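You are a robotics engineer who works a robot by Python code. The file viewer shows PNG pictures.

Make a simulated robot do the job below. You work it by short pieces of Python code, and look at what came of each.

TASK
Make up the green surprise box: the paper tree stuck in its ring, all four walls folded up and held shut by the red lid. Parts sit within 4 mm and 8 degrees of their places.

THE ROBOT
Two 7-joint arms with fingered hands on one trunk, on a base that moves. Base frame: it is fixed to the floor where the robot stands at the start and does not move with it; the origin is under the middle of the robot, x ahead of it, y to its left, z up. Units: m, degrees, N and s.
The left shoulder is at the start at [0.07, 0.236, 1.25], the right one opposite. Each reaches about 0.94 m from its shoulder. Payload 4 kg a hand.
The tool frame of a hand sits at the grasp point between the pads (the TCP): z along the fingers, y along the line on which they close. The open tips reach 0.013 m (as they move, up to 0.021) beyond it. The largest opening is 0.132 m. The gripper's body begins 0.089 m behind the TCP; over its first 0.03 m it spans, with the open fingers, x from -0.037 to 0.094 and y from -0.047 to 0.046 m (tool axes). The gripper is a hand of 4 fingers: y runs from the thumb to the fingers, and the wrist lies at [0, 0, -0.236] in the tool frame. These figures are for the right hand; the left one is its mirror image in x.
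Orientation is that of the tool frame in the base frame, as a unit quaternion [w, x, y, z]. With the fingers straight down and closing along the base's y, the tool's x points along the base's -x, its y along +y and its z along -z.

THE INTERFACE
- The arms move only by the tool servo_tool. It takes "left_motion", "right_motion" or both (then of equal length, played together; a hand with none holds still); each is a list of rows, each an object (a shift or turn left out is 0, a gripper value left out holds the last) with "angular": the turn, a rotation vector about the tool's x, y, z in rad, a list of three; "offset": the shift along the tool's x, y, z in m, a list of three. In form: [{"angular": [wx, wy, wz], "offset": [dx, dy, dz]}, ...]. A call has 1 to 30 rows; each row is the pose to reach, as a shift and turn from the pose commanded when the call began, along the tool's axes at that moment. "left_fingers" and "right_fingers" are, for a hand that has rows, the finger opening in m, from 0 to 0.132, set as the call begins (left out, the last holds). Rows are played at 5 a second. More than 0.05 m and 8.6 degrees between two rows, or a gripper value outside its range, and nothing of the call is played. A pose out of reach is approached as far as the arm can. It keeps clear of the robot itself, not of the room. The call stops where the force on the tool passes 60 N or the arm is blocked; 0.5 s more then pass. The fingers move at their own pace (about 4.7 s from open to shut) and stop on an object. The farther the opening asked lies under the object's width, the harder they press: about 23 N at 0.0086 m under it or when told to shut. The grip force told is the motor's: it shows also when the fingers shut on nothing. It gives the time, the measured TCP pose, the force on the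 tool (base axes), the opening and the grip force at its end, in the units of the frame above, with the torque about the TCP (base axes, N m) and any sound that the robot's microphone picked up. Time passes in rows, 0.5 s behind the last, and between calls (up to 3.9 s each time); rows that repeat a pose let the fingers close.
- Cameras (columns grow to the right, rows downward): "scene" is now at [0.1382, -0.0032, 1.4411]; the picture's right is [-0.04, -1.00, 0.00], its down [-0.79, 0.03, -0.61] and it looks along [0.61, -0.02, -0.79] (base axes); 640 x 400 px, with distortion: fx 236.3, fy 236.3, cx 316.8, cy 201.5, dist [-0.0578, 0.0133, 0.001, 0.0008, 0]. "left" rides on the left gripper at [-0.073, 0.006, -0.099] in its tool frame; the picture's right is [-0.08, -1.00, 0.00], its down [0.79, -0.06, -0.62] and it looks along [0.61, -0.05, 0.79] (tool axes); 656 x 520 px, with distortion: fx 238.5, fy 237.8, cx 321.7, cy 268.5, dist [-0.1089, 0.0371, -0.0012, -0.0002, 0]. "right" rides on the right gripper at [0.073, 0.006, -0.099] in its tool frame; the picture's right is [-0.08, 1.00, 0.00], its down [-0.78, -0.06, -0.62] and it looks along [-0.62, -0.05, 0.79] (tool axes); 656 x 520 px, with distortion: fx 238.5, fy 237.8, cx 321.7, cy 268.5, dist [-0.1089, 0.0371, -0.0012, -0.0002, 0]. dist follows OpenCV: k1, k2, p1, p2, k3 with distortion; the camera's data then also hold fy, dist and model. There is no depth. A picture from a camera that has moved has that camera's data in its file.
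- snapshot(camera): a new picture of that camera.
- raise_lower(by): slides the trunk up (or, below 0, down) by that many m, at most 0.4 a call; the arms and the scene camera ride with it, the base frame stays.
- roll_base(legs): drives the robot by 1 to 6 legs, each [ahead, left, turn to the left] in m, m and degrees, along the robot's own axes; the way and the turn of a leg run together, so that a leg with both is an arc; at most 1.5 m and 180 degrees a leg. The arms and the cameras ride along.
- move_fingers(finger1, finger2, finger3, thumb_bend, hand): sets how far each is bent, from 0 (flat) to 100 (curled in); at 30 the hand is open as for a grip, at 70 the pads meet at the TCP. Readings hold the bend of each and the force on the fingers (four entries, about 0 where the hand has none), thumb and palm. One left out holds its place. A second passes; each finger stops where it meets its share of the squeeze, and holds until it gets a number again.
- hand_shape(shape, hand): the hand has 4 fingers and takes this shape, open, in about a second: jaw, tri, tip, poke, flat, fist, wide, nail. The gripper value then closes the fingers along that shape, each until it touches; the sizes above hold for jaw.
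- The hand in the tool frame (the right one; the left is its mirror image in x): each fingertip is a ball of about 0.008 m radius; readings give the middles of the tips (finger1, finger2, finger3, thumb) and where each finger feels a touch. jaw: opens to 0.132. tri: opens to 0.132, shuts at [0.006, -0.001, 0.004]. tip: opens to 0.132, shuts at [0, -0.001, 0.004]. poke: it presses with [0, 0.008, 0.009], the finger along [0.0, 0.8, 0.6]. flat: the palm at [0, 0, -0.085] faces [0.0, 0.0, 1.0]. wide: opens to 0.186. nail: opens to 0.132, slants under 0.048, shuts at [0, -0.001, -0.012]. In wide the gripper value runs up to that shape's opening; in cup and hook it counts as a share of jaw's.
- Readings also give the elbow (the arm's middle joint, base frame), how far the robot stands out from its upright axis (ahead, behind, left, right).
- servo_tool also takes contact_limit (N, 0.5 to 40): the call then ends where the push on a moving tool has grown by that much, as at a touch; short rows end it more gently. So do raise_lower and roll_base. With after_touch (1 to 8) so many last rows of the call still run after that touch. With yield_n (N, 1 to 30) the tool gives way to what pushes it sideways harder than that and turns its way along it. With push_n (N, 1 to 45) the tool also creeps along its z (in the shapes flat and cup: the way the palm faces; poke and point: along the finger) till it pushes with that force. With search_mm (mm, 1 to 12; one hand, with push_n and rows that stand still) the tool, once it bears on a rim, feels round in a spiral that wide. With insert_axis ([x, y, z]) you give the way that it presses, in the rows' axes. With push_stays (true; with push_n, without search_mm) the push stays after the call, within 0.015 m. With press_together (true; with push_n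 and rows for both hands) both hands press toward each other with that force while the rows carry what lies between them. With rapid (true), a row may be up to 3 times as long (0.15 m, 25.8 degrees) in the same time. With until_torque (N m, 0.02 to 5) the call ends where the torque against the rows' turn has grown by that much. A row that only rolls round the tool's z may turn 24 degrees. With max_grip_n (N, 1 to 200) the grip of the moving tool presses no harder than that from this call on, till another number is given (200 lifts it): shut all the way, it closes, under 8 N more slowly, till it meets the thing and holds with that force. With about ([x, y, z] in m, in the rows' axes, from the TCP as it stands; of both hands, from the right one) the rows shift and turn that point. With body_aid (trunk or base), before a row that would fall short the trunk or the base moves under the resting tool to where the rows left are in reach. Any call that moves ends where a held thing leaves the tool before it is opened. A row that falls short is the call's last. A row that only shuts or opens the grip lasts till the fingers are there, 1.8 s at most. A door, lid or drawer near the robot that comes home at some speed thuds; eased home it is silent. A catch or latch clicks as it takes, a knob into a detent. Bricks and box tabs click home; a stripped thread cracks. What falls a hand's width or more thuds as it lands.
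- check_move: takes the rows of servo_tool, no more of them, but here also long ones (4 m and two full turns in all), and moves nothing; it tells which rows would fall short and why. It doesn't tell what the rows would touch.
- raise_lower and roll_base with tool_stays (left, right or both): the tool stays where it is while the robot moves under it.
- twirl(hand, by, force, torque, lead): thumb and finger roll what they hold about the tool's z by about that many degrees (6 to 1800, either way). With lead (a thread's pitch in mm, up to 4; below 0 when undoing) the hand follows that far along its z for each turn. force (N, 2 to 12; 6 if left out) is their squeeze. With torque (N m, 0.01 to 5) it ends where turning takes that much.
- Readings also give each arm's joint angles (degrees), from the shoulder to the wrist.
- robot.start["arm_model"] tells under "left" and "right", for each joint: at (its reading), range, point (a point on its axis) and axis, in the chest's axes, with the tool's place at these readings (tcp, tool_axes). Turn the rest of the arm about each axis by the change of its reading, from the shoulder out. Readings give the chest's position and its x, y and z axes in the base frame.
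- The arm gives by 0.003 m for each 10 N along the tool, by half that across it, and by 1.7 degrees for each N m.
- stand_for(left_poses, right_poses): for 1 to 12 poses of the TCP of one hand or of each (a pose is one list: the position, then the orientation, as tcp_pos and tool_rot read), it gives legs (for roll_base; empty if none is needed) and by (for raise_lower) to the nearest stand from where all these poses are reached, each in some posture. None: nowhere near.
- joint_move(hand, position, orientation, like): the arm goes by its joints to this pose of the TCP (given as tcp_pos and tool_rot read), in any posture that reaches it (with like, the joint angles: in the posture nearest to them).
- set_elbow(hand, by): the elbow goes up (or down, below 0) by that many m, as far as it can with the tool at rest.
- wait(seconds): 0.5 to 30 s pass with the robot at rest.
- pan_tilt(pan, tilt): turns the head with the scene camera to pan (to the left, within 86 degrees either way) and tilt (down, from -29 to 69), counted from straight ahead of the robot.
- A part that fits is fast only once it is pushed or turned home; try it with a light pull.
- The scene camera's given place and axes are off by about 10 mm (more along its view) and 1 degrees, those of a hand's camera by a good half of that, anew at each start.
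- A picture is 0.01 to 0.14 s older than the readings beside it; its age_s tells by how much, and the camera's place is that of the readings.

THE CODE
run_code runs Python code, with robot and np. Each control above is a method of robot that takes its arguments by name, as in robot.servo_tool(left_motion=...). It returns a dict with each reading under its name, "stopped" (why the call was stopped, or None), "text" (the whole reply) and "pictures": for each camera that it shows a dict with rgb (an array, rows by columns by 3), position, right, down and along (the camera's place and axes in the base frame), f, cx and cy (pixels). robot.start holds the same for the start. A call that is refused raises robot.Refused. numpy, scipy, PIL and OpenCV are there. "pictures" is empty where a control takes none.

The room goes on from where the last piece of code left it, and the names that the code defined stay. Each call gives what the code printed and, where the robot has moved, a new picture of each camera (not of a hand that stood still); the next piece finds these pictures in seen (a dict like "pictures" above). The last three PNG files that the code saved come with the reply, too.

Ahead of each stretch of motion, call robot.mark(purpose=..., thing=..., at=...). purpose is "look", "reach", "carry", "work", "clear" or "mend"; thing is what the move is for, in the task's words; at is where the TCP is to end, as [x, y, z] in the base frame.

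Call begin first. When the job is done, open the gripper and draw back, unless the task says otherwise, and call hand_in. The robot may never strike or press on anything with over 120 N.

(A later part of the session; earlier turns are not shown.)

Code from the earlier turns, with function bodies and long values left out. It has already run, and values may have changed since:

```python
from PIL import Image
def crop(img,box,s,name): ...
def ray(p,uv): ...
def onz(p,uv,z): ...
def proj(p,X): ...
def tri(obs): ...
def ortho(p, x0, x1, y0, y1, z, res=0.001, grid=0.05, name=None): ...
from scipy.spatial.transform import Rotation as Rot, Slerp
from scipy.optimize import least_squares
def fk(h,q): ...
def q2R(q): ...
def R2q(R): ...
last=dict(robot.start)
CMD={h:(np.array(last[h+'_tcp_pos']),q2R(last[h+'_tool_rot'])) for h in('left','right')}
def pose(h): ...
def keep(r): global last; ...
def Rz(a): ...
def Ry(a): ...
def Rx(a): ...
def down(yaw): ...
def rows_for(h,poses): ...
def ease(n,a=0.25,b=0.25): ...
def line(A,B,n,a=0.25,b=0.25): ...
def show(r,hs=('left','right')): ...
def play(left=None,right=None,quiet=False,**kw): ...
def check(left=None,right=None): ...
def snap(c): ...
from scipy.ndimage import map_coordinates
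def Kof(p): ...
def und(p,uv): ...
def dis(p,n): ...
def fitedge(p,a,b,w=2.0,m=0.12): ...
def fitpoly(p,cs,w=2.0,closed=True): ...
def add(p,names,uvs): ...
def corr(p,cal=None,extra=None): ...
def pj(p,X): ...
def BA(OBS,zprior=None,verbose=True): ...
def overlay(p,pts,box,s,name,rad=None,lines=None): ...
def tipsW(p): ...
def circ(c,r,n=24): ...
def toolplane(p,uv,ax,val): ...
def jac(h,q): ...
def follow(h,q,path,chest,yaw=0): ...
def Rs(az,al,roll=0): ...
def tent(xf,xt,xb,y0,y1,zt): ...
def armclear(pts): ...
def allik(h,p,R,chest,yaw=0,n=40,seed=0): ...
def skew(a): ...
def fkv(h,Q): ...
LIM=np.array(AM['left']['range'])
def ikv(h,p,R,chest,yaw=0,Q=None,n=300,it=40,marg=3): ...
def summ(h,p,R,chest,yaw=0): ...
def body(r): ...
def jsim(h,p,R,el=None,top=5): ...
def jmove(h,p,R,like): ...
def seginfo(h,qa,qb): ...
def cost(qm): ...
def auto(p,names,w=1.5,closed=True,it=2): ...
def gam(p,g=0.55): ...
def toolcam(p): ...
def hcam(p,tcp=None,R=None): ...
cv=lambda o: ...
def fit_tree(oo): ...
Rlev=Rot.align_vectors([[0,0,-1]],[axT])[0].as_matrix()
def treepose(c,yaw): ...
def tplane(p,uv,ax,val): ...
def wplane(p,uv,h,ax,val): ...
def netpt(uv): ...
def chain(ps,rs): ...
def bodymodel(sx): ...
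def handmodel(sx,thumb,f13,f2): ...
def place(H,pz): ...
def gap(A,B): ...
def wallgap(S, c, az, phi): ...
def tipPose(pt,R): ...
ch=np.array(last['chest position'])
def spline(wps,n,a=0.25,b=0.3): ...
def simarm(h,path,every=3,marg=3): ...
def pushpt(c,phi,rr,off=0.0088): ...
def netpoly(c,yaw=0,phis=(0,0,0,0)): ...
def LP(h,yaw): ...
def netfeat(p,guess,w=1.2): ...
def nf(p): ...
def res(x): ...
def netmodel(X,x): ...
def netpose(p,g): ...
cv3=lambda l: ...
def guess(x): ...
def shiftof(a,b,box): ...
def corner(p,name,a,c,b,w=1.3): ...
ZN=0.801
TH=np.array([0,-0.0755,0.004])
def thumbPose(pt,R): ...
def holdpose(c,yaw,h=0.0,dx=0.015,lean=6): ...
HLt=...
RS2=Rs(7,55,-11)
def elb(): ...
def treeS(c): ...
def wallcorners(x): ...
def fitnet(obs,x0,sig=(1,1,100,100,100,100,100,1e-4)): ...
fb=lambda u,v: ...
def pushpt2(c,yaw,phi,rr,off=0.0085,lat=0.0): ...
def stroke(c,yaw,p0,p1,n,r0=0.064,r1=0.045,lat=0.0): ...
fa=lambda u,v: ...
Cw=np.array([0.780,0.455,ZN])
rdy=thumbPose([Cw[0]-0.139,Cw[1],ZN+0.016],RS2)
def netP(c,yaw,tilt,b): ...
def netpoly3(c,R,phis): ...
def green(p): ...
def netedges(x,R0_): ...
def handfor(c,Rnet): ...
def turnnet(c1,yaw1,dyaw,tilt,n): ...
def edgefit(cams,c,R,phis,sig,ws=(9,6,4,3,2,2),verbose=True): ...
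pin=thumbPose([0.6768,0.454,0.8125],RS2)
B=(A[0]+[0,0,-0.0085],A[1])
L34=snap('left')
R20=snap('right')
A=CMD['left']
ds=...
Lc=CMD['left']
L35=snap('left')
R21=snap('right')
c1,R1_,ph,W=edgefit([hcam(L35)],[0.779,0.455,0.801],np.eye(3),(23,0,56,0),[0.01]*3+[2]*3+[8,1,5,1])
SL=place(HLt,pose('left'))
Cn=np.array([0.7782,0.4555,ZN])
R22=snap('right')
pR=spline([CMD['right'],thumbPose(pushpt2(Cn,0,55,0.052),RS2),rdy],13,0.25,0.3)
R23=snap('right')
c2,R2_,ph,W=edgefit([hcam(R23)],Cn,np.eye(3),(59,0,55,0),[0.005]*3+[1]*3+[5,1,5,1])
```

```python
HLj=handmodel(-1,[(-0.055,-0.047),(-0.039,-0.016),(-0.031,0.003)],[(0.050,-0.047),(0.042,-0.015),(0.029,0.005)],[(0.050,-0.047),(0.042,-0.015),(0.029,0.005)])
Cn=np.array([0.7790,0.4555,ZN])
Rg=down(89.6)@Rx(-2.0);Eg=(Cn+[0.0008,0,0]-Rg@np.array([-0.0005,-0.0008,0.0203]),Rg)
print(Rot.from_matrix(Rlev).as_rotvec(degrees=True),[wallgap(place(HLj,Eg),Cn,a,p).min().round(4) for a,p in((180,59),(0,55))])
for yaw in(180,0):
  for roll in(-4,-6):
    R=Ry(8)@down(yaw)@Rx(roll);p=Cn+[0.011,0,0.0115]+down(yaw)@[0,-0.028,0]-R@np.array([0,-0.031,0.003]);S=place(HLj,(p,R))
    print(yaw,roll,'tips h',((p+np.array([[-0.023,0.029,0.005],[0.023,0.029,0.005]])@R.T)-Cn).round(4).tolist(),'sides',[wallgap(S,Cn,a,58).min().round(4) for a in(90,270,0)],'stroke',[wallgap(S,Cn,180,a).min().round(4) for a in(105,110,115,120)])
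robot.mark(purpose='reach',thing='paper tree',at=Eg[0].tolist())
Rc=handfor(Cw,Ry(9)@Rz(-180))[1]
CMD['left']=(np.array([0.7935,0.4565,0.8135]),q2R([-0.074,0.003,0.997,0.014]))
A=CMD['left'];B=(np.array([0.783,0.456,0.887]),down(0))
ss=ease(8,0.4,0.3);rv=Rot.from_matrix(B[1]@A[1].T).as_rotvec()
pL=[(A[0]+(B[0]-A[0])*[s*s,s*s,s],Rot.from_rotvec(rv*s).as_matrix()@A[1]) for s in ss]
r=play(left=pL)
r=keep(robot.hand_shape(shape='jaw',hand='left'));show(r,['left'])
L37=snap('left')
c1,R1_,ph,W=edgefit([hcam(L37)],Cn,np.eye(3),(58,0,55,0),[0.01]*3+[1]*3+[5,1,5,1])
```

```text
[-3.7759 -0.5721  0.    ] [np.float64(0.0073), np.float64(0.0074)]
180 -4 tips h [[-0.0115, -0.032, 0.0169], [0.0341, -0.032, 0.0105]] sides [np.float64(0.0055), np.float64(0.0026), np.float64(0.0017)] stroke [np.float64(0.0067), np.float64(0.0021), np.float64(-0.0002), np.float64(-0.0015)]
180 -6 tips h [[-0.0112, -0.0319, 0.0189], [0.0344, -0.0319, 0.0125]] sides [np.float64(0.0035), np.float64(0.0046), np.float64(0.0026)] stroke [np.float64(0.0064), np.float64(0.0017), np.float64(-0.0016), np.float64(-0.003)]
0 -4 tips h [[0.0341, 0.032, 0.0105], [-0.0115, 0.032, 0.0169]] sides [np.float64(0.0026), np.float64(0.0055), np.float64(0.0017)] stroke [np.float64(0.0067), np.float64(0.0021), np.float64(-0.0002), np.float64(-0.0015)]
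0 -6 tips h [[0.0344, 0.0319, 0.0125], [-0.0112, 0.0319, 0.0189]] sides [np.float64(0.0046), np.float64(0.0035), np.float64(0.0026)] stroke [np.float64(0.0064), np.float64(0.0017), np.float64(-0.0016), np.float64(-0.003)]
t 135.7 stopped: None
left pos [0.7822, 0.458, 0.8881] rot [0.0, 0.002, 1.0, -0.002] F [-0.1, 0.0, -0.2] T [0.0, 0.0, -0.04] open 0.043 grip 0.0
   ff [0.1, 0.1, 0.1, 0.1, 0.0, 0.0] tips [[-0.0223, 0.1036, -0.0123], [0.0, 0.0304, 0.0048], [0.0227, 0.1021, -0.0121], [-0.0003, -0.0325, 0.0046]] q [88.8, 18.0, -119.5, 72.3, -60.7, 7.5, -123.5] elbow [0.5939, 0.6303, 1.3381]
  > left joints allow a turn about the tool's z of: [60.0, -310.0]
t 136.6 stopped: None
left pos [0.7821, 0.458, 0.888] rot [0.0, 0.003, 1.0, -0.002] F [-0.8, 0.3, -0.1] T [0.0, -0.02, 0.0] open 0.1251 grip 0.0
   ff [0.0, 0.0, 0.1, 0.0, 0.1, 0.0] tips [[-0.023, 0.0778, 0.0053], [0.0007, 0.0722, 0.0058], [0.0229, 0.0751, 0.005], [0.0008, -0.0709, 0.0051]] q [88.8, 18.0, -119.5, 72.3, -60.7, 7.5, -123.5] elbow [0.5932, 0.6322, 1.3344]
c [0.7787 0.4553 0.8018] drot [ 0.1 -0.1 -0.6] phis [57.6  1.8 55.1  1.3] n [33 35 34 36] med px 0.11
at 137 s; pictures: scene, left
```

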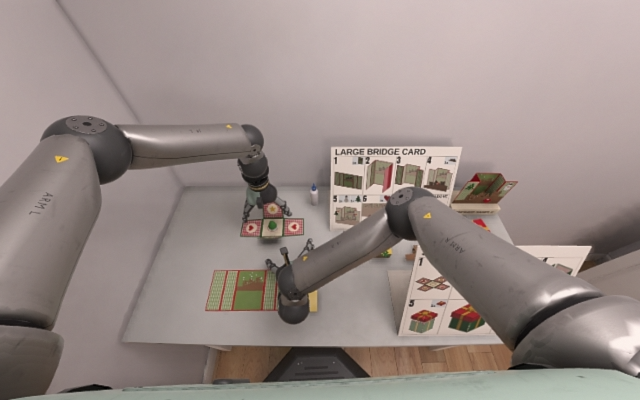

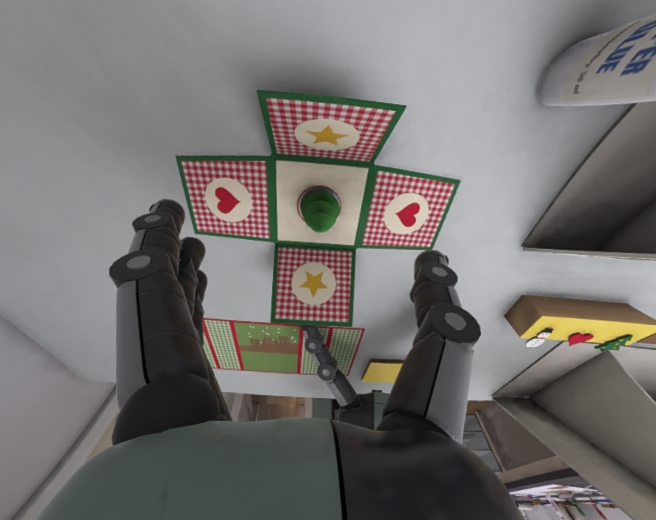

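```python
Cn=np.array([0.7787,0.4553,ZN]);Rg=down(89.4)@Rx(-2.0);bG=np.array([-0.0005,-0.0008,0.0203])
Eg=(Cn+[0.0008,0,0]-Rg@bG,Rg)
CMD['left']=(np.array([0.7823,0.4576,0.8878]),q2R([0.0,0.0025,1.0,-0.002]))
A=CMD['left'];M=(Eg[0]+[0,0,0.060],Rg)
r=play(left=line(A,M,16,0.2,0.25),left_fingers=0.042,max_grip_n=10)
if last['left_opening']<0.06:
    r=play(left=line(M,Eg,9,0.25,0.55))
L38=snap('left');R24=snap('right')
bN,RN,ph,W=edgefit([toolcam(L38)],bG,Rg.T@Rz(-0.6),(57,0,55,0),[0.01]*3+[2]*3+[5,1,5,1])
overlay(gam(toolcam(L38)),[],(80,40,560,440),2.5,'a.png',lines=list(W));
```

```text
t 140.1 stopped: None
left pos [0.7787, 0.4549, 0.8801] rot [-0.012, -0.706, 0.708, 0.013] F [-0.6, 0.1, 0.1] T [0.02, -0.02, 0.01] open 0.0434 grip 0.1
   ff [0.0, 0.0, 0.1, 0.0, 0.0, 0.0] tips [[-0.0234, 0.0284, 0.0056], [-0.0001, 0.0283, 0.0049], [0.0229, 0.0291, 0.0044], [0.0007, -0.0311, 0.0036]] q [78.7, 19.1, -100.9, 65.2, -73.6, -2.5, -43.5] elbow [0.5871, 0.6305, 1.2868]
  > left joints allow a turn about the tool's z of: [150.0, -220.0]
t 142.2 stopped: None
left pos [0.7783, 0.4534, 0.8204] rot [-0.012, -0.706, 0.708, 0.013] F [0.3, 0.2, -0.5] T [0.02, 0.0, 0.01] open 0.0434 grip 0.0
   ff [0.1, 0.1, 0.0, 0.0, 0.0, 0.1] tips [[-0.0234, 0.0284, 0.0056], [-0.0001, 0.0283, 0.0049], [0.0229, 0.0291, 0.0044], [0.0007, -0.0311, 0.0036]] q [73.4, 15.3, -103.5, 56.2, -67.7, -2.6, -48.0] elbow [0.5784, 0.6112, 1.2533]
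  > left joints allow a turn about the tool's z of: [150.0, -240.0]
c [-0.0011 -0.0008  0.0191] drot [0.  0.2 0.1] phis [59.7  0.9 56.9 -0.7] n [18 28 22 23] med px 0.16
at 142 s; pictures: scene, left, a.png
```

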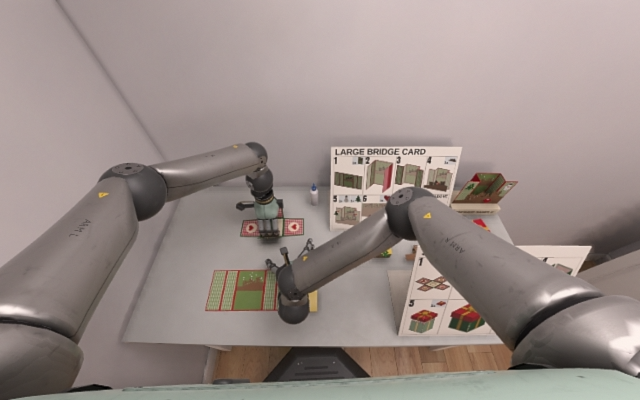

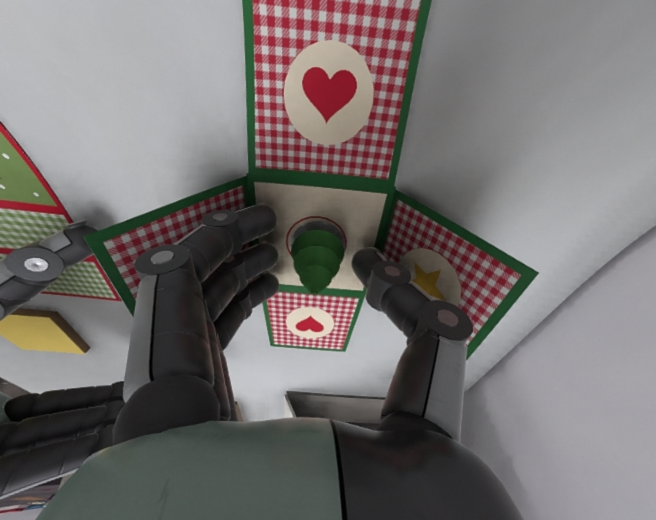

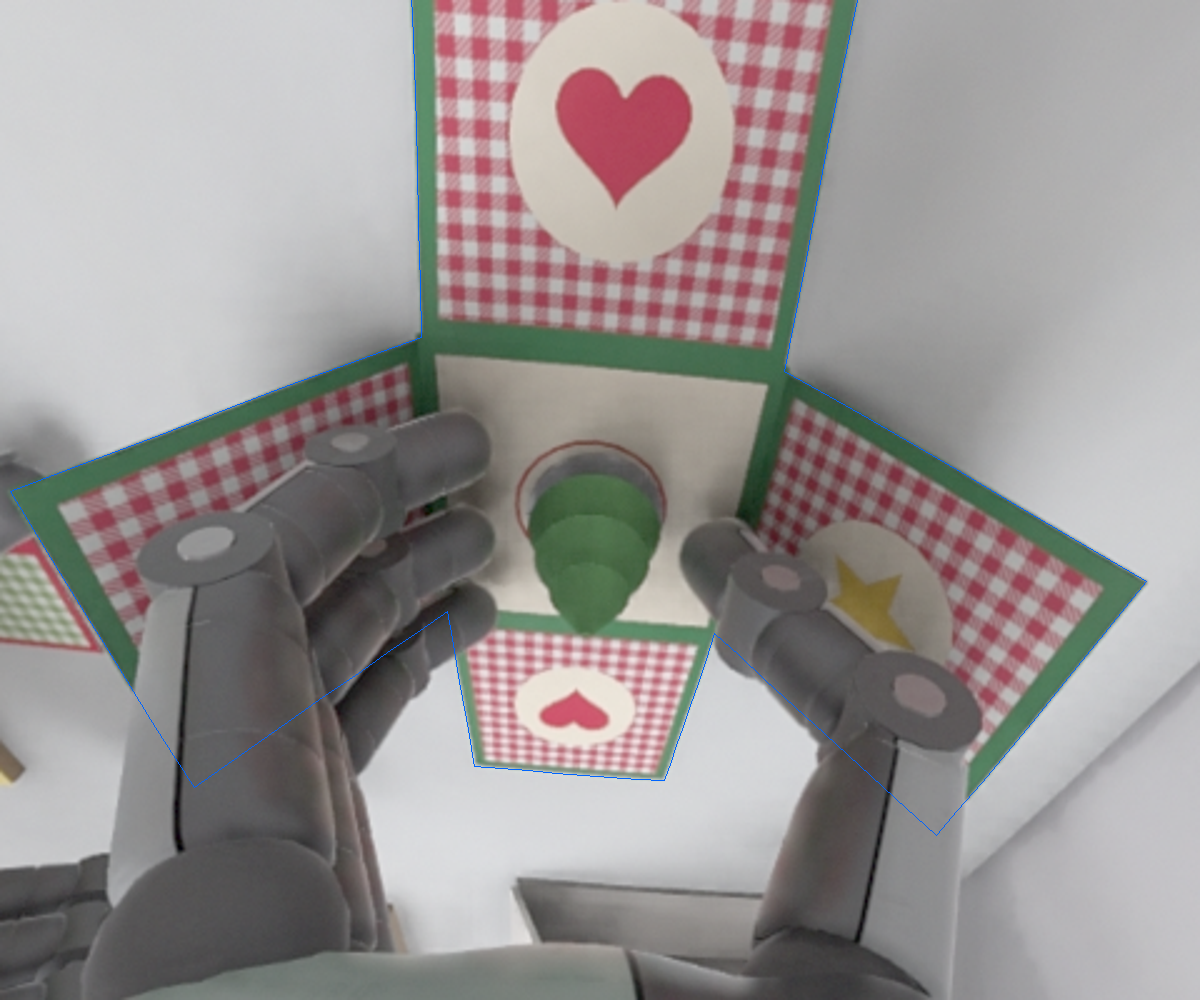

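```python
import inspect
print(pose('left'), pose('right'))
print(CMD)
```

```text
(array([0.7783, 0.4534, 0.8204]), array([[-0.0029, -0.9994, -0.0353],
       [-1.    ,  0.0028,  0.0015],
       [-0.0014,  0.0354, -0.9994]])) (array([0.6547, 0.3828, 0.8309]), array([[ 0.5352,  0.2323,  0.8122],
       [ 0.2618, -0.9597,  0.102 ],
       [ 0.8031,  0.158 , -0.5745]]))
{'left': (array([0.7794, 0.4548, 0.8213]), array([[-0.0105, -0.9993, -0.0349],
       [-0.9999,  0.0105,  0.0004],
       [ 0.    ,  0.0349, -0.9994]])), 'right': (array([0.655 , 0.382 , 0.8311]), array([[ 0.5356,  0.2283,  0.813 ],
       [ 0.258 , -0.961 ,  0.0998],
       [ 0.8041,  0.1563, -0.5736]]))}
at 142 s; pictures: none, as the robot has not moved
```

```python
S=snap('scene');L=snap('left');Rr_=snap('right')
Image.fromarray(S['rgb']).resize((1280,800),Image.BICUBIC).save('a.png')
Image.fromarray(L['rgb']).resize((984,780),Image.BICUBIC).save('b.png')
Image.fromarray(Rr_['rgb']).resize((984,780),Image.BICUBIC).save('c.png')
print(last['left_joint angles'],last['right_joint angles'])
print(bN,RN, CMD['left'][1]@RN)
print([ (j['range']) for j in robot.start['arm_model']['left']['joints']] if 'joints' in robot.start['arm_model']['left'] else robot.start['arm_model']['left'])
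```

```text
[73.4, 15.3, -103.5, 56.2, -67.7, -2.6, -48.0] [64.7, -3.6, -126.3, 92.0, -48.3, -81.3, -109.7]
[-0.0011 -0.0008  0.0191] [[ 0.0015 -1.     -0.0042]
 [-0.9994 -0.0017  0.0353]
 [-0.0353  0.0042 -0.9994]] [[ 0.9999  0.012  -0.0003]
 [-0.012   0.9999  0.0042]
 [ 0.0004 -0.0042  1.    ]]
{'at': [-28.86, 140.98, 13.59, 97.51, -56.65, 39.0, -140.57], 'range': [[-66.0, 170.0], [-23.0, 147.0], [-147.0, 147.0], [2.0, 144.0], [-84.0, 84.0], [-115.0, 115.0], [-172.0, 172.0]], 'point': [[0.0663, 0.1623, 0.0005], [0.0663, 0.2356, 0.0005], [0.1052, 0.3012, 0.0715], [0.2249, 0.4486, 0.2266], [0.4832, 0.3937, 0.1279], [0.5148, 0.4318, 0.0671], [0.5151, 0.4318, 0.0121]], 'axis': [[0.0, -1.0, 0.0001], [0.8773, 0.0, -0.48], [-0.3729, -0.6296, -0.6815], [-0.0877, 0.7551, -0.6497], [-0.4905, -0.6004, -0.6316], [-0.7724, 0.6351, -0.0038], [-0.0048, 0.0, 1.0]], 'slides': [False, False, False, False, False, False, False], 'tcp': [0.516, 0.4318, -0.1693], 'tool_axes': [[-1.0, -0.0001, -0.0048], [-0.0001, 1.0, 0.0], [0.0048, 0.0, -1.0]]}
at 142 s; pictures: a.png, b.png, c.png
```

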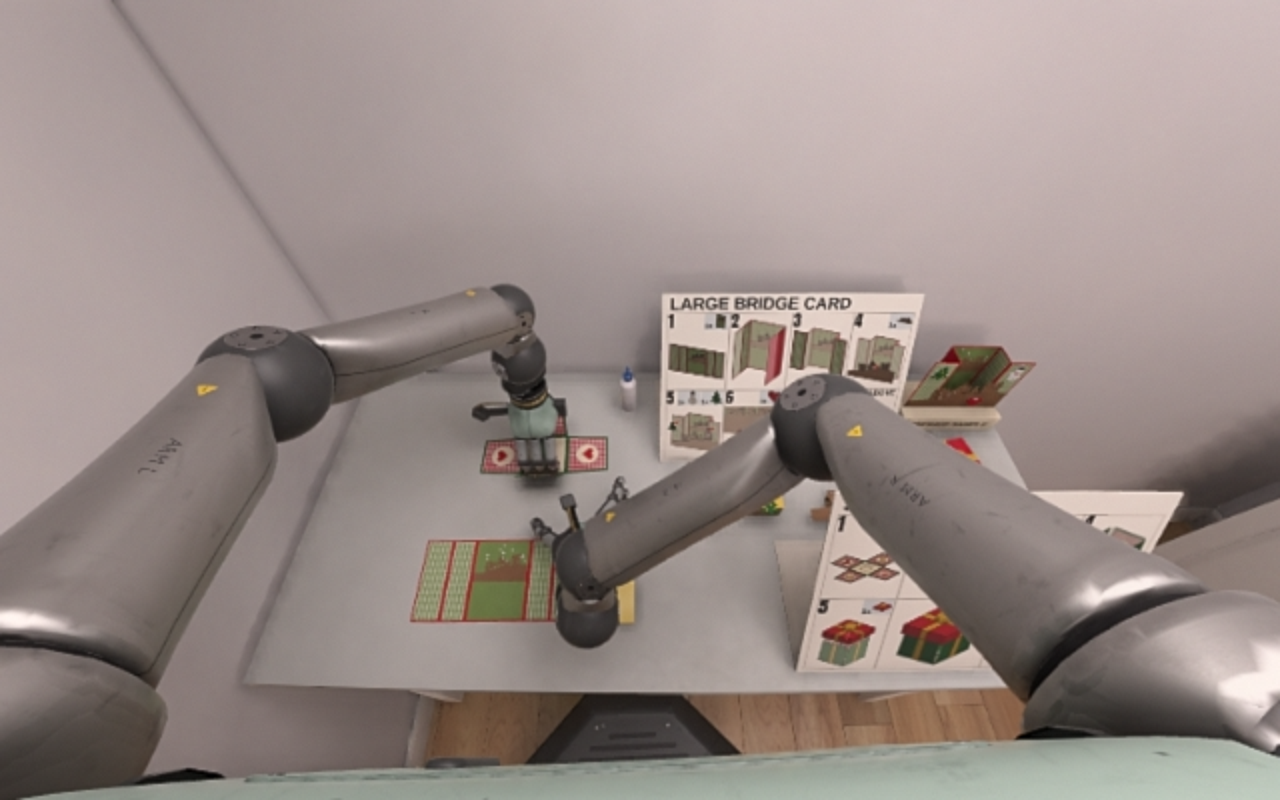

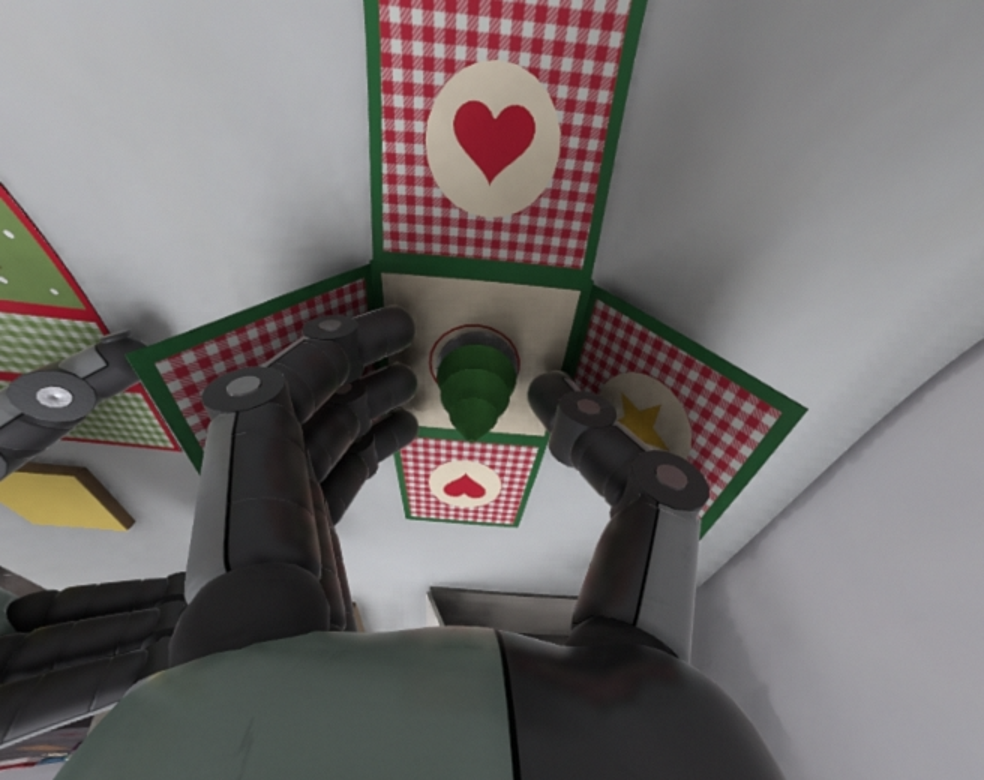

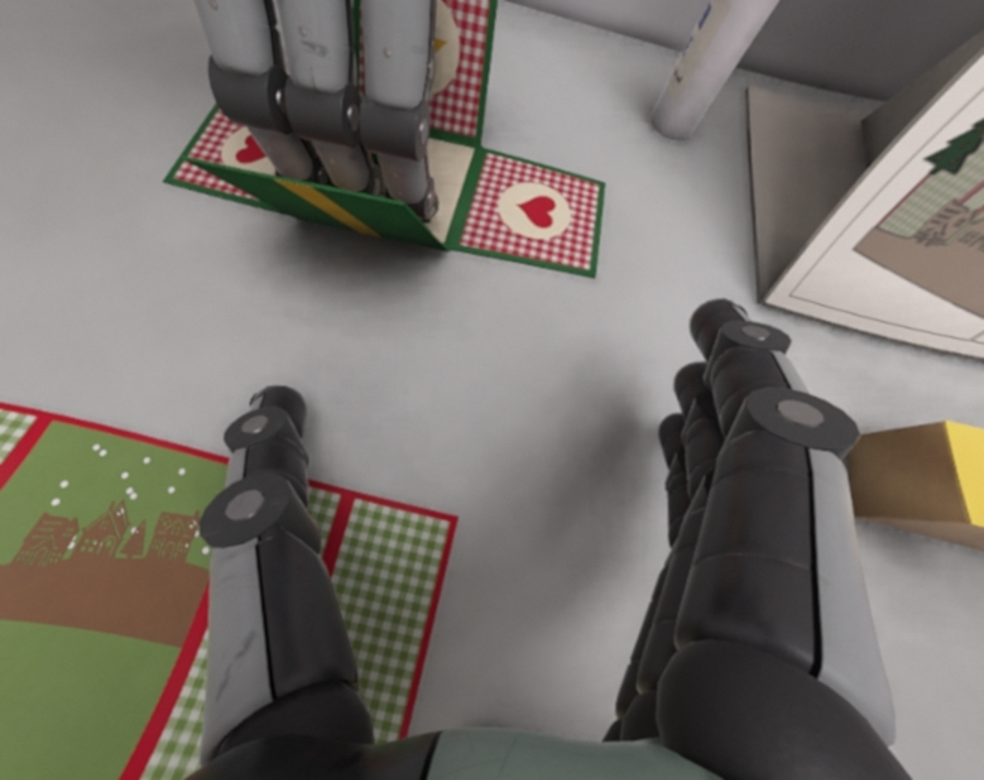

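```python
print(bG,Cw,TH,rdy[0])
P1=turnnet(Cw+[0,0,0.018],90,90.6,6,14)
simarm('left',P1+[handfor(Cw+[0,0,0.018],Rz(y)) for y in range(90,-181,-10)],every=4)
```

```text
[-0.0005 -0.0008  0.0203] [0.78  0.455 0.801] [ 0.     -0.0755  0.004 ] [0.655  0.382  0.8311]
0 [0.779 0.455 0.822] [  73.   15. -103.   55.  -68.   -2.  -47.] [0.58 0.61 1.25] (0.38, 0.167) arm-arm 0.33
4 [0.78  0.455 0.836] [ 71.  17. -96.  56. -72.  -7. -21.] [0.58 0.62 1.25] (0.384, 0.171) arm-arm 0.33
8 [0.781 0.455 0.838] [ 69.  17. -89.  54. -75. -10.   7.] [0.58 0.62 1.23] (0.388, 0.173) arm-arm 0.33
12 [0.783 0.455 0.838] [ 68.  13. -85.  43. -79. -10.  27.] [0.58 0.59 1.23] (0.396, 0.171) arm-arm 0.33
16 [0.781 0.454 0.838] [ 67.  19. -87.  57. -74. -13.  16.] [0.57 0.63 1.23] (0.386, 0.175) arm-arm 0.33
20 [0.78  0.454 0.838] [ 71.  17. -96.  56. -72.  -7. -21.] [0.58 0.62 1.25] (0.384, 0.171) arm-arm 0.33
24 [0.78  0.454 0.838] [  75.   15. -105.   58.  -69.   -1.  -56.] [0.59 0.61 1.26] (0.379, 0.167) arm-arm 0.33
28 [0.779 0.454 0.838] [  79.   14. -114.   61.  -64.    3.  -90.] [0.59 0.61 1.28] (0.375, 0.165) arm-arm 0.33
32 [0.779 0.455 0.838] [  84.   13. -123.   65.  -57.    7. -124.] [0.6 0.6 1.3] (0.373, 0.166) arm-arm 0.33
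36 [0.779 0.456 0.838] [  88.   12. -133.   69.  -49.   10. -157.] [0.6  0.6  1.33] (0.373, 0.17) arm-arm 0.32
39 no ik
40 no ik
41 no ik
at 142 s; pictures: none, as the robot has not moved
```

```python
def RL(az,al,roll=0): return Rs(az,al,roll)@Rz(180)
for c in([0.70,0.37,0.83],[0.72,0.42,0.83],[0.78,0.455,0.83]):
  for az in (-90,-60,-45):
    for al in (50,65,80):
        Q,pts=ikv('left',np.array(c),RL(az,al),ch)
        m=Q[:,1]<90;Q=Q[m];pts=pts[m]
        if not len(Q): print(c,az,al,'none');continue
        mg=np.minimum(Q-LIM[:,0],LIM[:,1]-Q).min(1)
        o=np.argsort(np.abs(Q[:,:4]-np.array(last['left_joint angles'])[:4]).sum(1))[0]
        print(c,az,al,len(Q),Q[o].round(0),pts[o][3].round(2),'q7 range',np.sort(Q[:,6])[[0,len(Q)//2,-1]].round(0))
```

```text
[0.7, 0.37, 0.83] -90 50 117 [  61.   39. -103.   79.  -24.   24.  130.] [0.51 0.74 1.21] q7 range [-156.  106.  155.]
[0.7, 0.37, 0.83] -90 65 112 [  56.   37. -105.   69.   -9.   42.  131.] [0.5  0.73 1.18] q7 range [ 75.  99. 160.]
[0.7, 0.37, 0.83] -90 80 233 [  47.   31. -103.   52.   10.   61.  140.] [0.48 0.7  1.14] q7 range [-169.   14.  169.]
[0.7, 0.37, 0.83] -60 50 114 [  54.   46. -103.   97.   -4.   -7.  148.] [0.46 0.78 1.2 ] q7 range [ 75. 121. 167.]
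[0.7, 0.37, 0.83] -60 65 121 [  47.   46. -106.   89.   16.    8.  144.] [0.45 0.77 1.17] q7 range [ 73. 111. 162.]
[0.7, 0.37, 0.83] -60 80 121 [  39.   40. -106.   76.   35.   24.  148.] [0.43 0.75 1.13] q7 range [ 64. 109. 167.]
[0.7, 0.37, 0.83] -45 50 129 [  49.   46. -103.  102.    5.  -23.  153.] [0.45 0.77 1.18] q7 range [ 72. 110. 169.]
[0.7, 0.37, 0.83] -45 65 130 [  41.   45. -104.   95.   26.   -9.  144.] [0.43 0.77 1.15] q7 range [ 68. 111. 162.]
[0.7, 0.37, 0.83] -45 80 130 [  33.   39. -104.   82.   44.    8.  144.] [0.41 0.74 1.11] q7 range [ 59. 111. 161.]
[0.72, 0.42, 0.83] -90 50 158 [  63.   41. -104.   73.  -25.   31.  127.] [0.5  0.75 1.22] q7 range [-155.   90.  153.]
[0.72, 0.42, 0.83] -90 65 143 [  56.   38. -105.   62.  -11.   50.  130.] [0.49 0.74 1.19] q7 range [-62.  75. 162.]
[0.72, 0.42, 0.83] -90 80 137 [  47.   30. -103.   42.   15.   71.  145.] [0.48 0.69 1.14] q7 range [-95.  89. 167.]
[0.72, 0.42, 0.83] -60 50 128 [  56.   50. -105.   93.   -4.    1.  148.] [0.46 0.79 1.21] q7 range [-148.  113.  166.]
[0.72, 0.42, 0.83] -60 65 118 [  48.   49. -106.   85.   15.   15.  146.] [0.44 0.79 1.18] q7 range [ 76. 114. 164.]
[0.72, 0.42, 0.83] -60 80 131 [  40.   42. -105.   71.   35.   30.  152.] [0.43 0.76 1.14] q7 range [-10. 105. 169.]
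[0.72, 0.42, 0.83] -45 50 122 [  52.   50. -105.  100.    5.  -16.  155.] [0.45 0.79 1.2 ] q7 range [ 73. 116. 169.]
[0.72, 0.42, 0.83] -45 65 128 [  44.   49. -107.   92.   26.   -3.  148.] [0.43 0.79 1.17] q7 range [ 67. 114. 164.]
[0.72, 0.42, 0.83] -45 80 128 [  35.   43. -104.   79.   43.   12.  149.] [0.41 0.76 1.13] q7 range [ 59. 113. 166.]
[0.78, 0.455, 0.83] -90 50 166 [  64.   33. -105.   54.  -29.   44.  123.] [0.53 0.71 1.22] q7 range [-104.   70.  159.]
[0.78, 0.455, 0.83] -90 65 170 [  57.   28. -104.   37.  -17.   65.  125.] [0.52 0.68 1.18] q7 range [-82.  99. 168.]
[0.78, 0.455, 0.83] -90 80 none
[0.78, 0.455, 0.83] -60 50 173 [  61.   46. -108.   81.   -5.   11.  152.] [0.48 0.78 1.22] q7 range [-140.   97.  169.]
[0.78, 0.455, 0.83] -60 65 162 [  52.   45. -105.   73.   13.   24.  151.] [0.46 0.77 1.19] q7 range [-108.   92.  169.]
[0.78, 0.455, 0.83] -60 80 251 [  42.   37. -104.   55.   37.   39.  161.] [0.45 0.73 1.13] q7 range [-169.  -25.  169.]
[0.78, 0.455, 0.83] -45 50 170 [  56.   49. -103.   89.   -0.   -7.  158.] [0.46 0.79 1.21] q7 range [-128.  101.  169.]
[0.78, 0.455, 0.83] -45 65 172 [  47.   47. -103.   82.   21.    5.  153.] [0.44 0.78 1.18] q7 range [-142.   97.  169.]
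[0.78, 0.455, 0.83] -45 80 168 [  39.   40. -103.   67.   41.   18.  158.] [0.43 0.75 1.13] q7 range [-128.   93.  169.]
at 142 s; pictures: none, as the robot has not moved
```

```python
robot.mark(purpose='reach',thing='paper tree (handle of the box net)',at=[0.779,0.454,0.822])
A=CMD['left'];G=(A[0]+[-0.0003,0.0,0.0007],A[1])
play(left=[G,G,G],left_fingers=0.0,max_grip_n=5)
```

```text
t 145.9 stopped: None
left pos [0.7799, 0.4544, 0.8217] rot [-0.012, -0.706, 0.708, 0.013] F [1.3, -0.6, 0.3] T [0.01, 0.01, 0.01] open 0.0134 grip 5.3
   ff [0.0, 2.0, 0.1, 0.1, 2.2, 0.0] tips [[-0.0227, 0.003, 0.0044], [-0.0001, 0.0202, 0.0046], [0.0232, 0.0009, 0.0034], [-0.0009, -0.0199, 0.003]] q [73.5, 15.4, -103.4, 56.6, -67.8, -2.6, -47.9] elbow [0.5815, 0.6103, 1.2517]
  > left_mean force: [0.1, -0.04, 0.36]
  > left_touch: [-, [0.0017, 0.0142, 0.0077], -, [0.0007, -0.0138, 0.0064]]
  > right_mean force: [-0.27, 0.2, 0.01]
  > left joints allow a turn about the tool's z of: [150.0, -240.0]
at 146 s; pictures: scene, left
```

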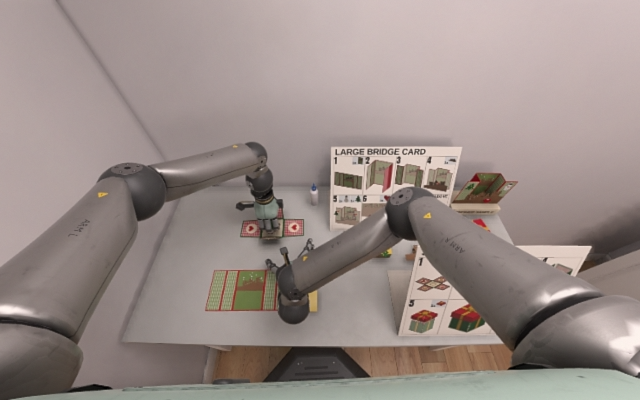

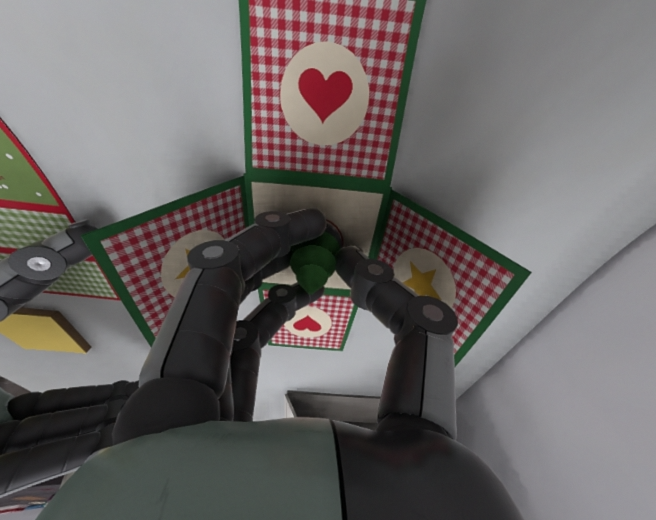

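```python
robot.mark(purpose='carry',thing='green box net (turn a flat wall toward the right thumb)',at=[0.783,0.455,0.840])
A=CMD['left'];play(left=line(A,(A[0]+[0,0,0.008],A[1]),3))
L=snap('left');Rc=snap('right');cl,cr=hcam(L),hcam(Rc)
p,R=CMD['left'];c,Rn,phis,W=edgefit([cl,cr],p+R@bG,R@RN,[57,0,55,0],[0.004]*3+[4]*3+[4,1,4,1])
pm,Rm=pose('left');print(Rm.T@(c-pm),Rot.from_matrix(Rn).as_euler('xyz',degrees=True))
ls=netpoly3(c,Rn,phis)
overlay(cl,[],np.array([0,0,656,520]),1.5,'a.png',lines=ls);overlay(cr,[],np.array([60,0,460,260]),2.4,'b.png',lines=ls);
```

```text
t 146.9 stopped: None
left pos [0.7785, 0.4545, 0.8299] rot [-0.012, -0.706, 0.708, 0.013] F [0.4, -0.2, -0.2] T [0.0, 0.02, 0.0] open 0.0118 grip 5.0
   ff [0.1, 2.4, 0.0, 0.1, 2.6, 0.1] tips [[-0.0232, 0.002, 0.0047], [-0.0001, 0.0202, 0.0046], [0.023, -0.0017, 0.0051], [-0.0009, -0.0199, 0.003]] q [74.1, 16.0, -103.0, 57.9, -68.6, -2.8, -47.3] elbow [0.5814, 0.6151, 1.2565]
  > left_touch: [-, [0.001, 0.0136, 0.0068], -, [0.0012, -0.0128, 0.0064]]
  > left joints allow a turn about the tool's z of: [150.0, -240.0]
c [0.7766 0.4553 0.8089] drot [ 0.9 -1.4  0.4] phis [56.7  2.  55.4 -1.5] n [46 40 31 37] med px 0.34
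[-0.0008  0.0012  0.0211] [ 0.6342 -1.4421 -0.2516]
at 147 s; pictures: scene, left, a.png, b.png
```

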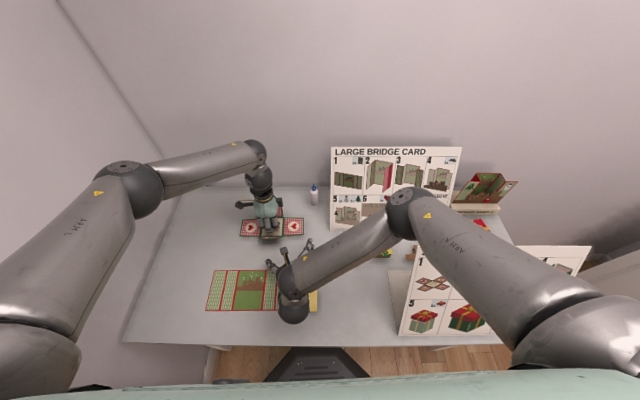

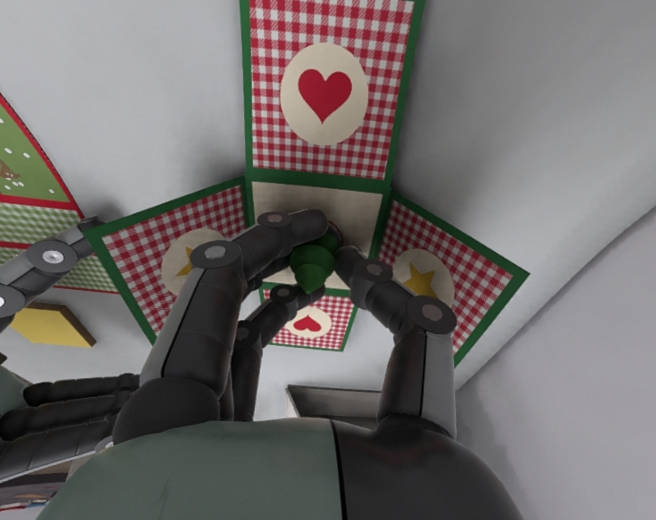

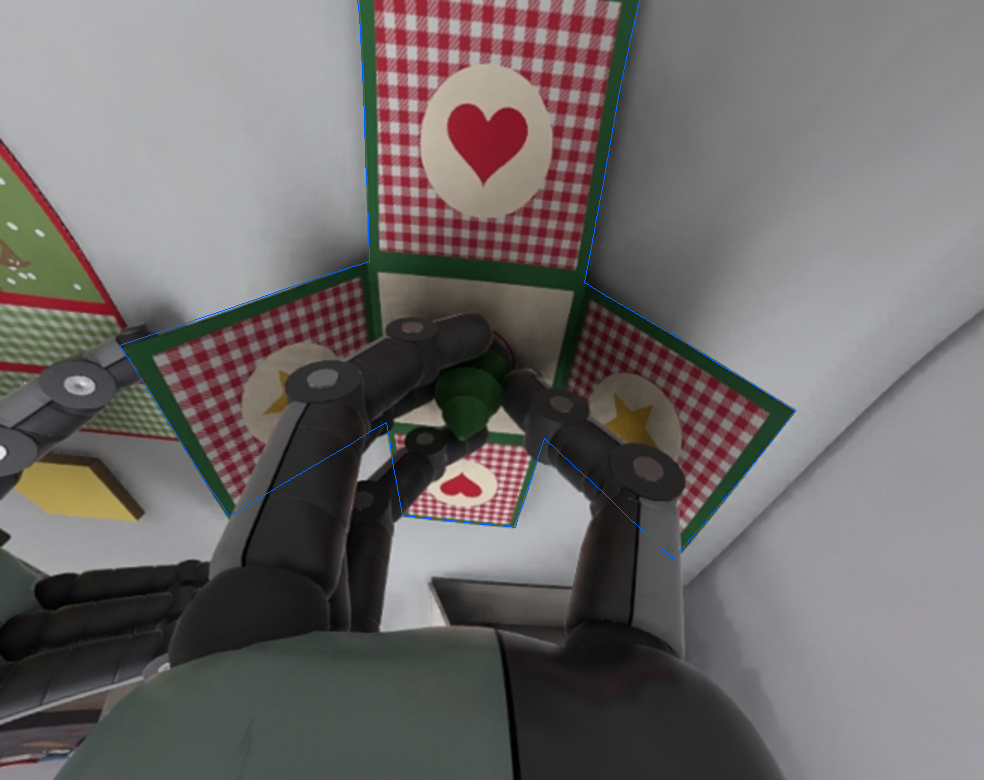

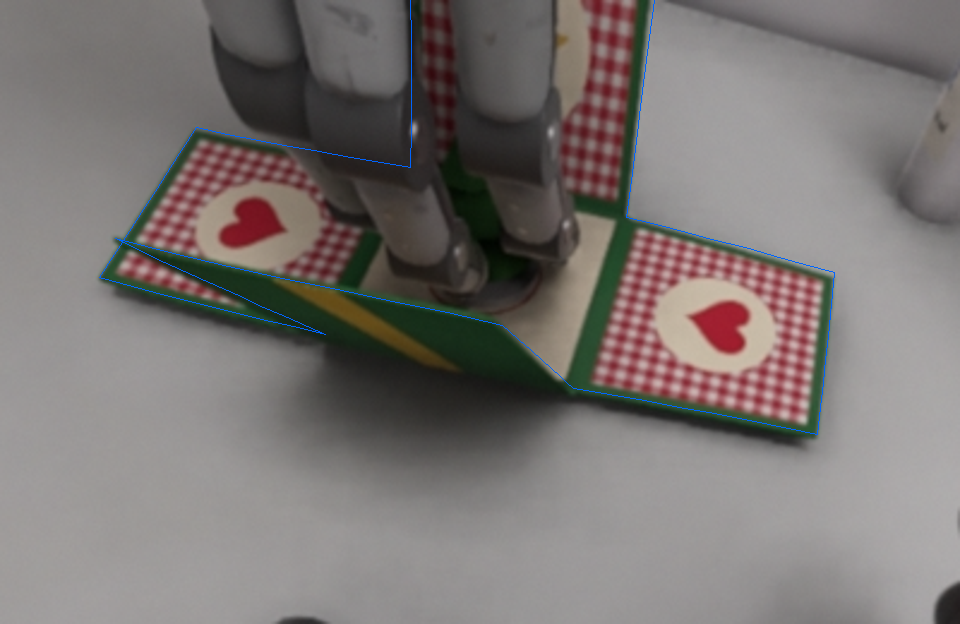

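```python
bN=np.array([-0.0008,0.0014,0.0211]);RN=CMD['left'][1].T@Rot.from_euler('xyz',[0.0,-1.4,-0.25],degrees=True).as_matrix()
P1=turnnet(Cw+[0,0,0.0195],-90,-89.7,8.5,14)
check(left=P1)
play(left=P1)
L=snap('left');Rc=snap('right');cl,cr=hcam(L),hcam(Rc)
p,R=CMD['left'];c,Rn,phis,W=edgefit([cl,cr],p+R@bN,R@RN,[57,0,55,0],[0.004]*3+[4]*3+[4,1,4,1])
print(W[1].round(4),W[3].round(4),Rot.from_matrix(Rn@Rz(90)).as_euler('xyz',degrees=True))
ls=netpoly3(c,Rn,phis)
overlay(cr,[],np.array([60,0,460,360]),2.4,'b.png',lines=ls);
```

```text
every row is in reach
left fingertips at the last pose, as now bent (base frame): [[0.804, 0.454, 0.834], [0.782, 0.472, 0.837], [0.759, 0.451, 0.84], [0.782, 0.432, 0.837]]
t 150.1 stopped: None
left pos [0.7806, 0.4508, 0.8418] rot [-0.073, 0.003, 0.997, 0.03] F [-0.8, -0.6, -0.9] T [-0.01, 0.01, -0.01] open 0.0118 grip 4.7
   ff [0.0, 2.3, 0.1, 0.0, 2.5, 0.0] tips [[-0.0232, 0.002, 0.0047], [-0.0001, 0.0202, 0.0046], [0.023, -0.0017, 0.0051], [-0.0009, -0.0199, 0.003]] q [82.6, 4.3, -127.1, 48.7, -63.8, 21.8, -130.5] elbow [0.6, 0.5484, 1.2936]
  > left_touch: [-, [0.0014, 0.0134, 0.0076], -, [0.0009, -0.0129, 0.0063]]
  > left joints allow a turn about the tool's z of: [50.0, -330.0]
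c [0.7773 0.4536 0.8213] drot [-0.6  0.2 -0.1] phis [57.8  1.1 54.9  0.1] n [32 42 38 33] med px 0.58
[[0.7388 0.4927 0.8267]
 [0.6644 0.4893 0.8396]
 [0.6642 0.4188 0.8404]
 [0.7386 0.4148 0.8276]] [[0.8157 0.4145 0.8158]
 [0.8904 0.4179 0.8045]
 [0.8905 0.4885 0.8037]
 [0.8159 0.4925 0.815 ]] [-0.6546  8.683  -0.2196]
at 150 s; pictures: scene, left, b.png
```

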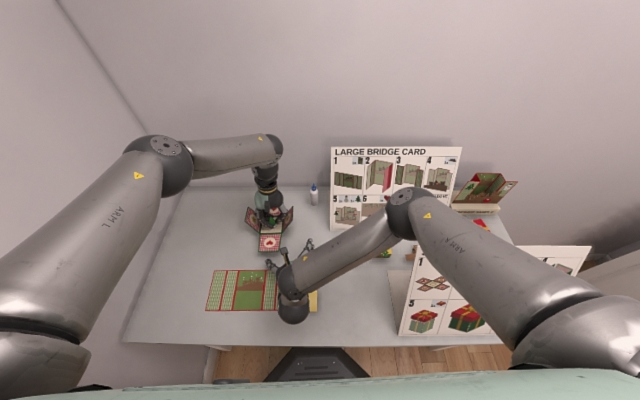

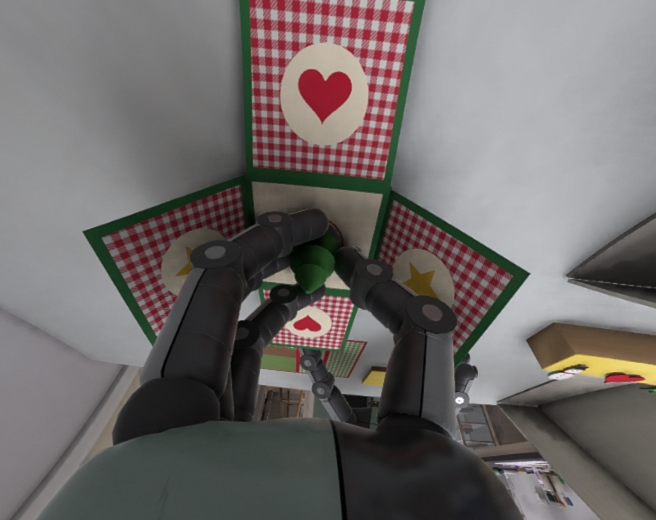

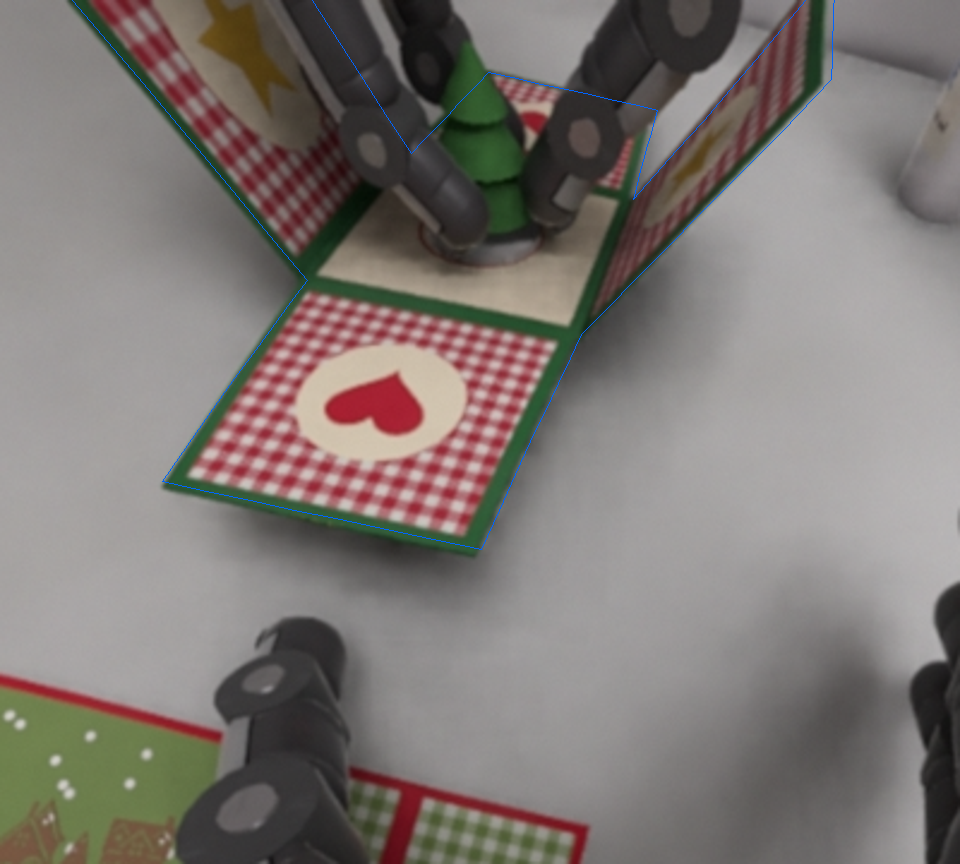

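```python
U=thumbPose([0.6765,0.454,0.8125],RS2)
robot.mark(purpose='reach',thing='third wall of the box (thumb under its edge)',at=U[0].round(3).tolist())
A=CMD['left'];PR=line(CMD['right'],U,5)+[U];PL=[A]*3+line(A,(A[0]+[0,0,-0.005],A[1]),3)
play(left=PL,right=PR,quiet=True)
A=CMD['left'];RH=Ry(8)@down(0)@Rx(-6)
robot.mark(purpose='work',thing='box floor (hold it down)',at=[0.791,0.452,0.816])
play(left=line(A,(A[0]+[0,0,0.003],RH),4),left_fingers=0.044)
L=snap('left');Rc=snap('right');cl,cr=hcam(L),hcam(Rc)
c,Rn,phis,W=edgefit([cl,cr],c-[0,0,0.004],Rn,[57,2,55,2],[0.004]*3+[4]*3+[4,3,4,3])
print(W[1].round(4),W[3].round(4),Rot.from_matrix(Rn@Rz(90)).as_euler('xyz',degrees=True))
ls=netpoly3(c,Rn,phis)
overlay(cr,[],np.array([60,0,460,360]),2.4,'b.png',lines=ls)
```

```text
t 152.9 stopped: None
left pos [0.7825, 0.4527, 0.8396] rot [-0.07, -0.001, 0.996, 0.051] F [0.4, 0.8, 0.1] T [0.05, -0.02, 0.02] open 0.0408 grip 0.1
   ff [0.1, 0.0, 0.0, 0.1, 0.0, 0.0] tips [[-0.0232, 0.0229, 0.0054], [-0.0006, 0.0327, 0.0066], [0.0229, 0.0205, 0.0052], [0.0009, -0.0333, 0.0036]] q [82.2, 2.2, -128.4, 46.8, -64.9, 21.4, -129.9] elbow [0.5963, 0.5367, 1.2908]
  > left joints allow a turn about the tool's z of: [50.0, -330.0]
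c [0.7863 0.4554 0.8069] drot [-0.  -2.1  0.7] phis [56.8  7.6 54.8  7.1] n [33 53 44 28] med px 0.68
[[0.7472 0.4941 0.8108]
 [0.6741 0.4899 0.8293]
 [0.6747 0.4193 0.8302]
 [0.748  0.4161 0.8118]] [[0.8254 0.4167 0.8029]
 [0.9009 0.4211 0.8036]
 [0.9003 0.4917 0.8027]
 [0.8247 0.4947 0.802 ]] [-0.7081  6.5408  0.441 ]
at 153 s; pictures: scene, right, left, b.png
```

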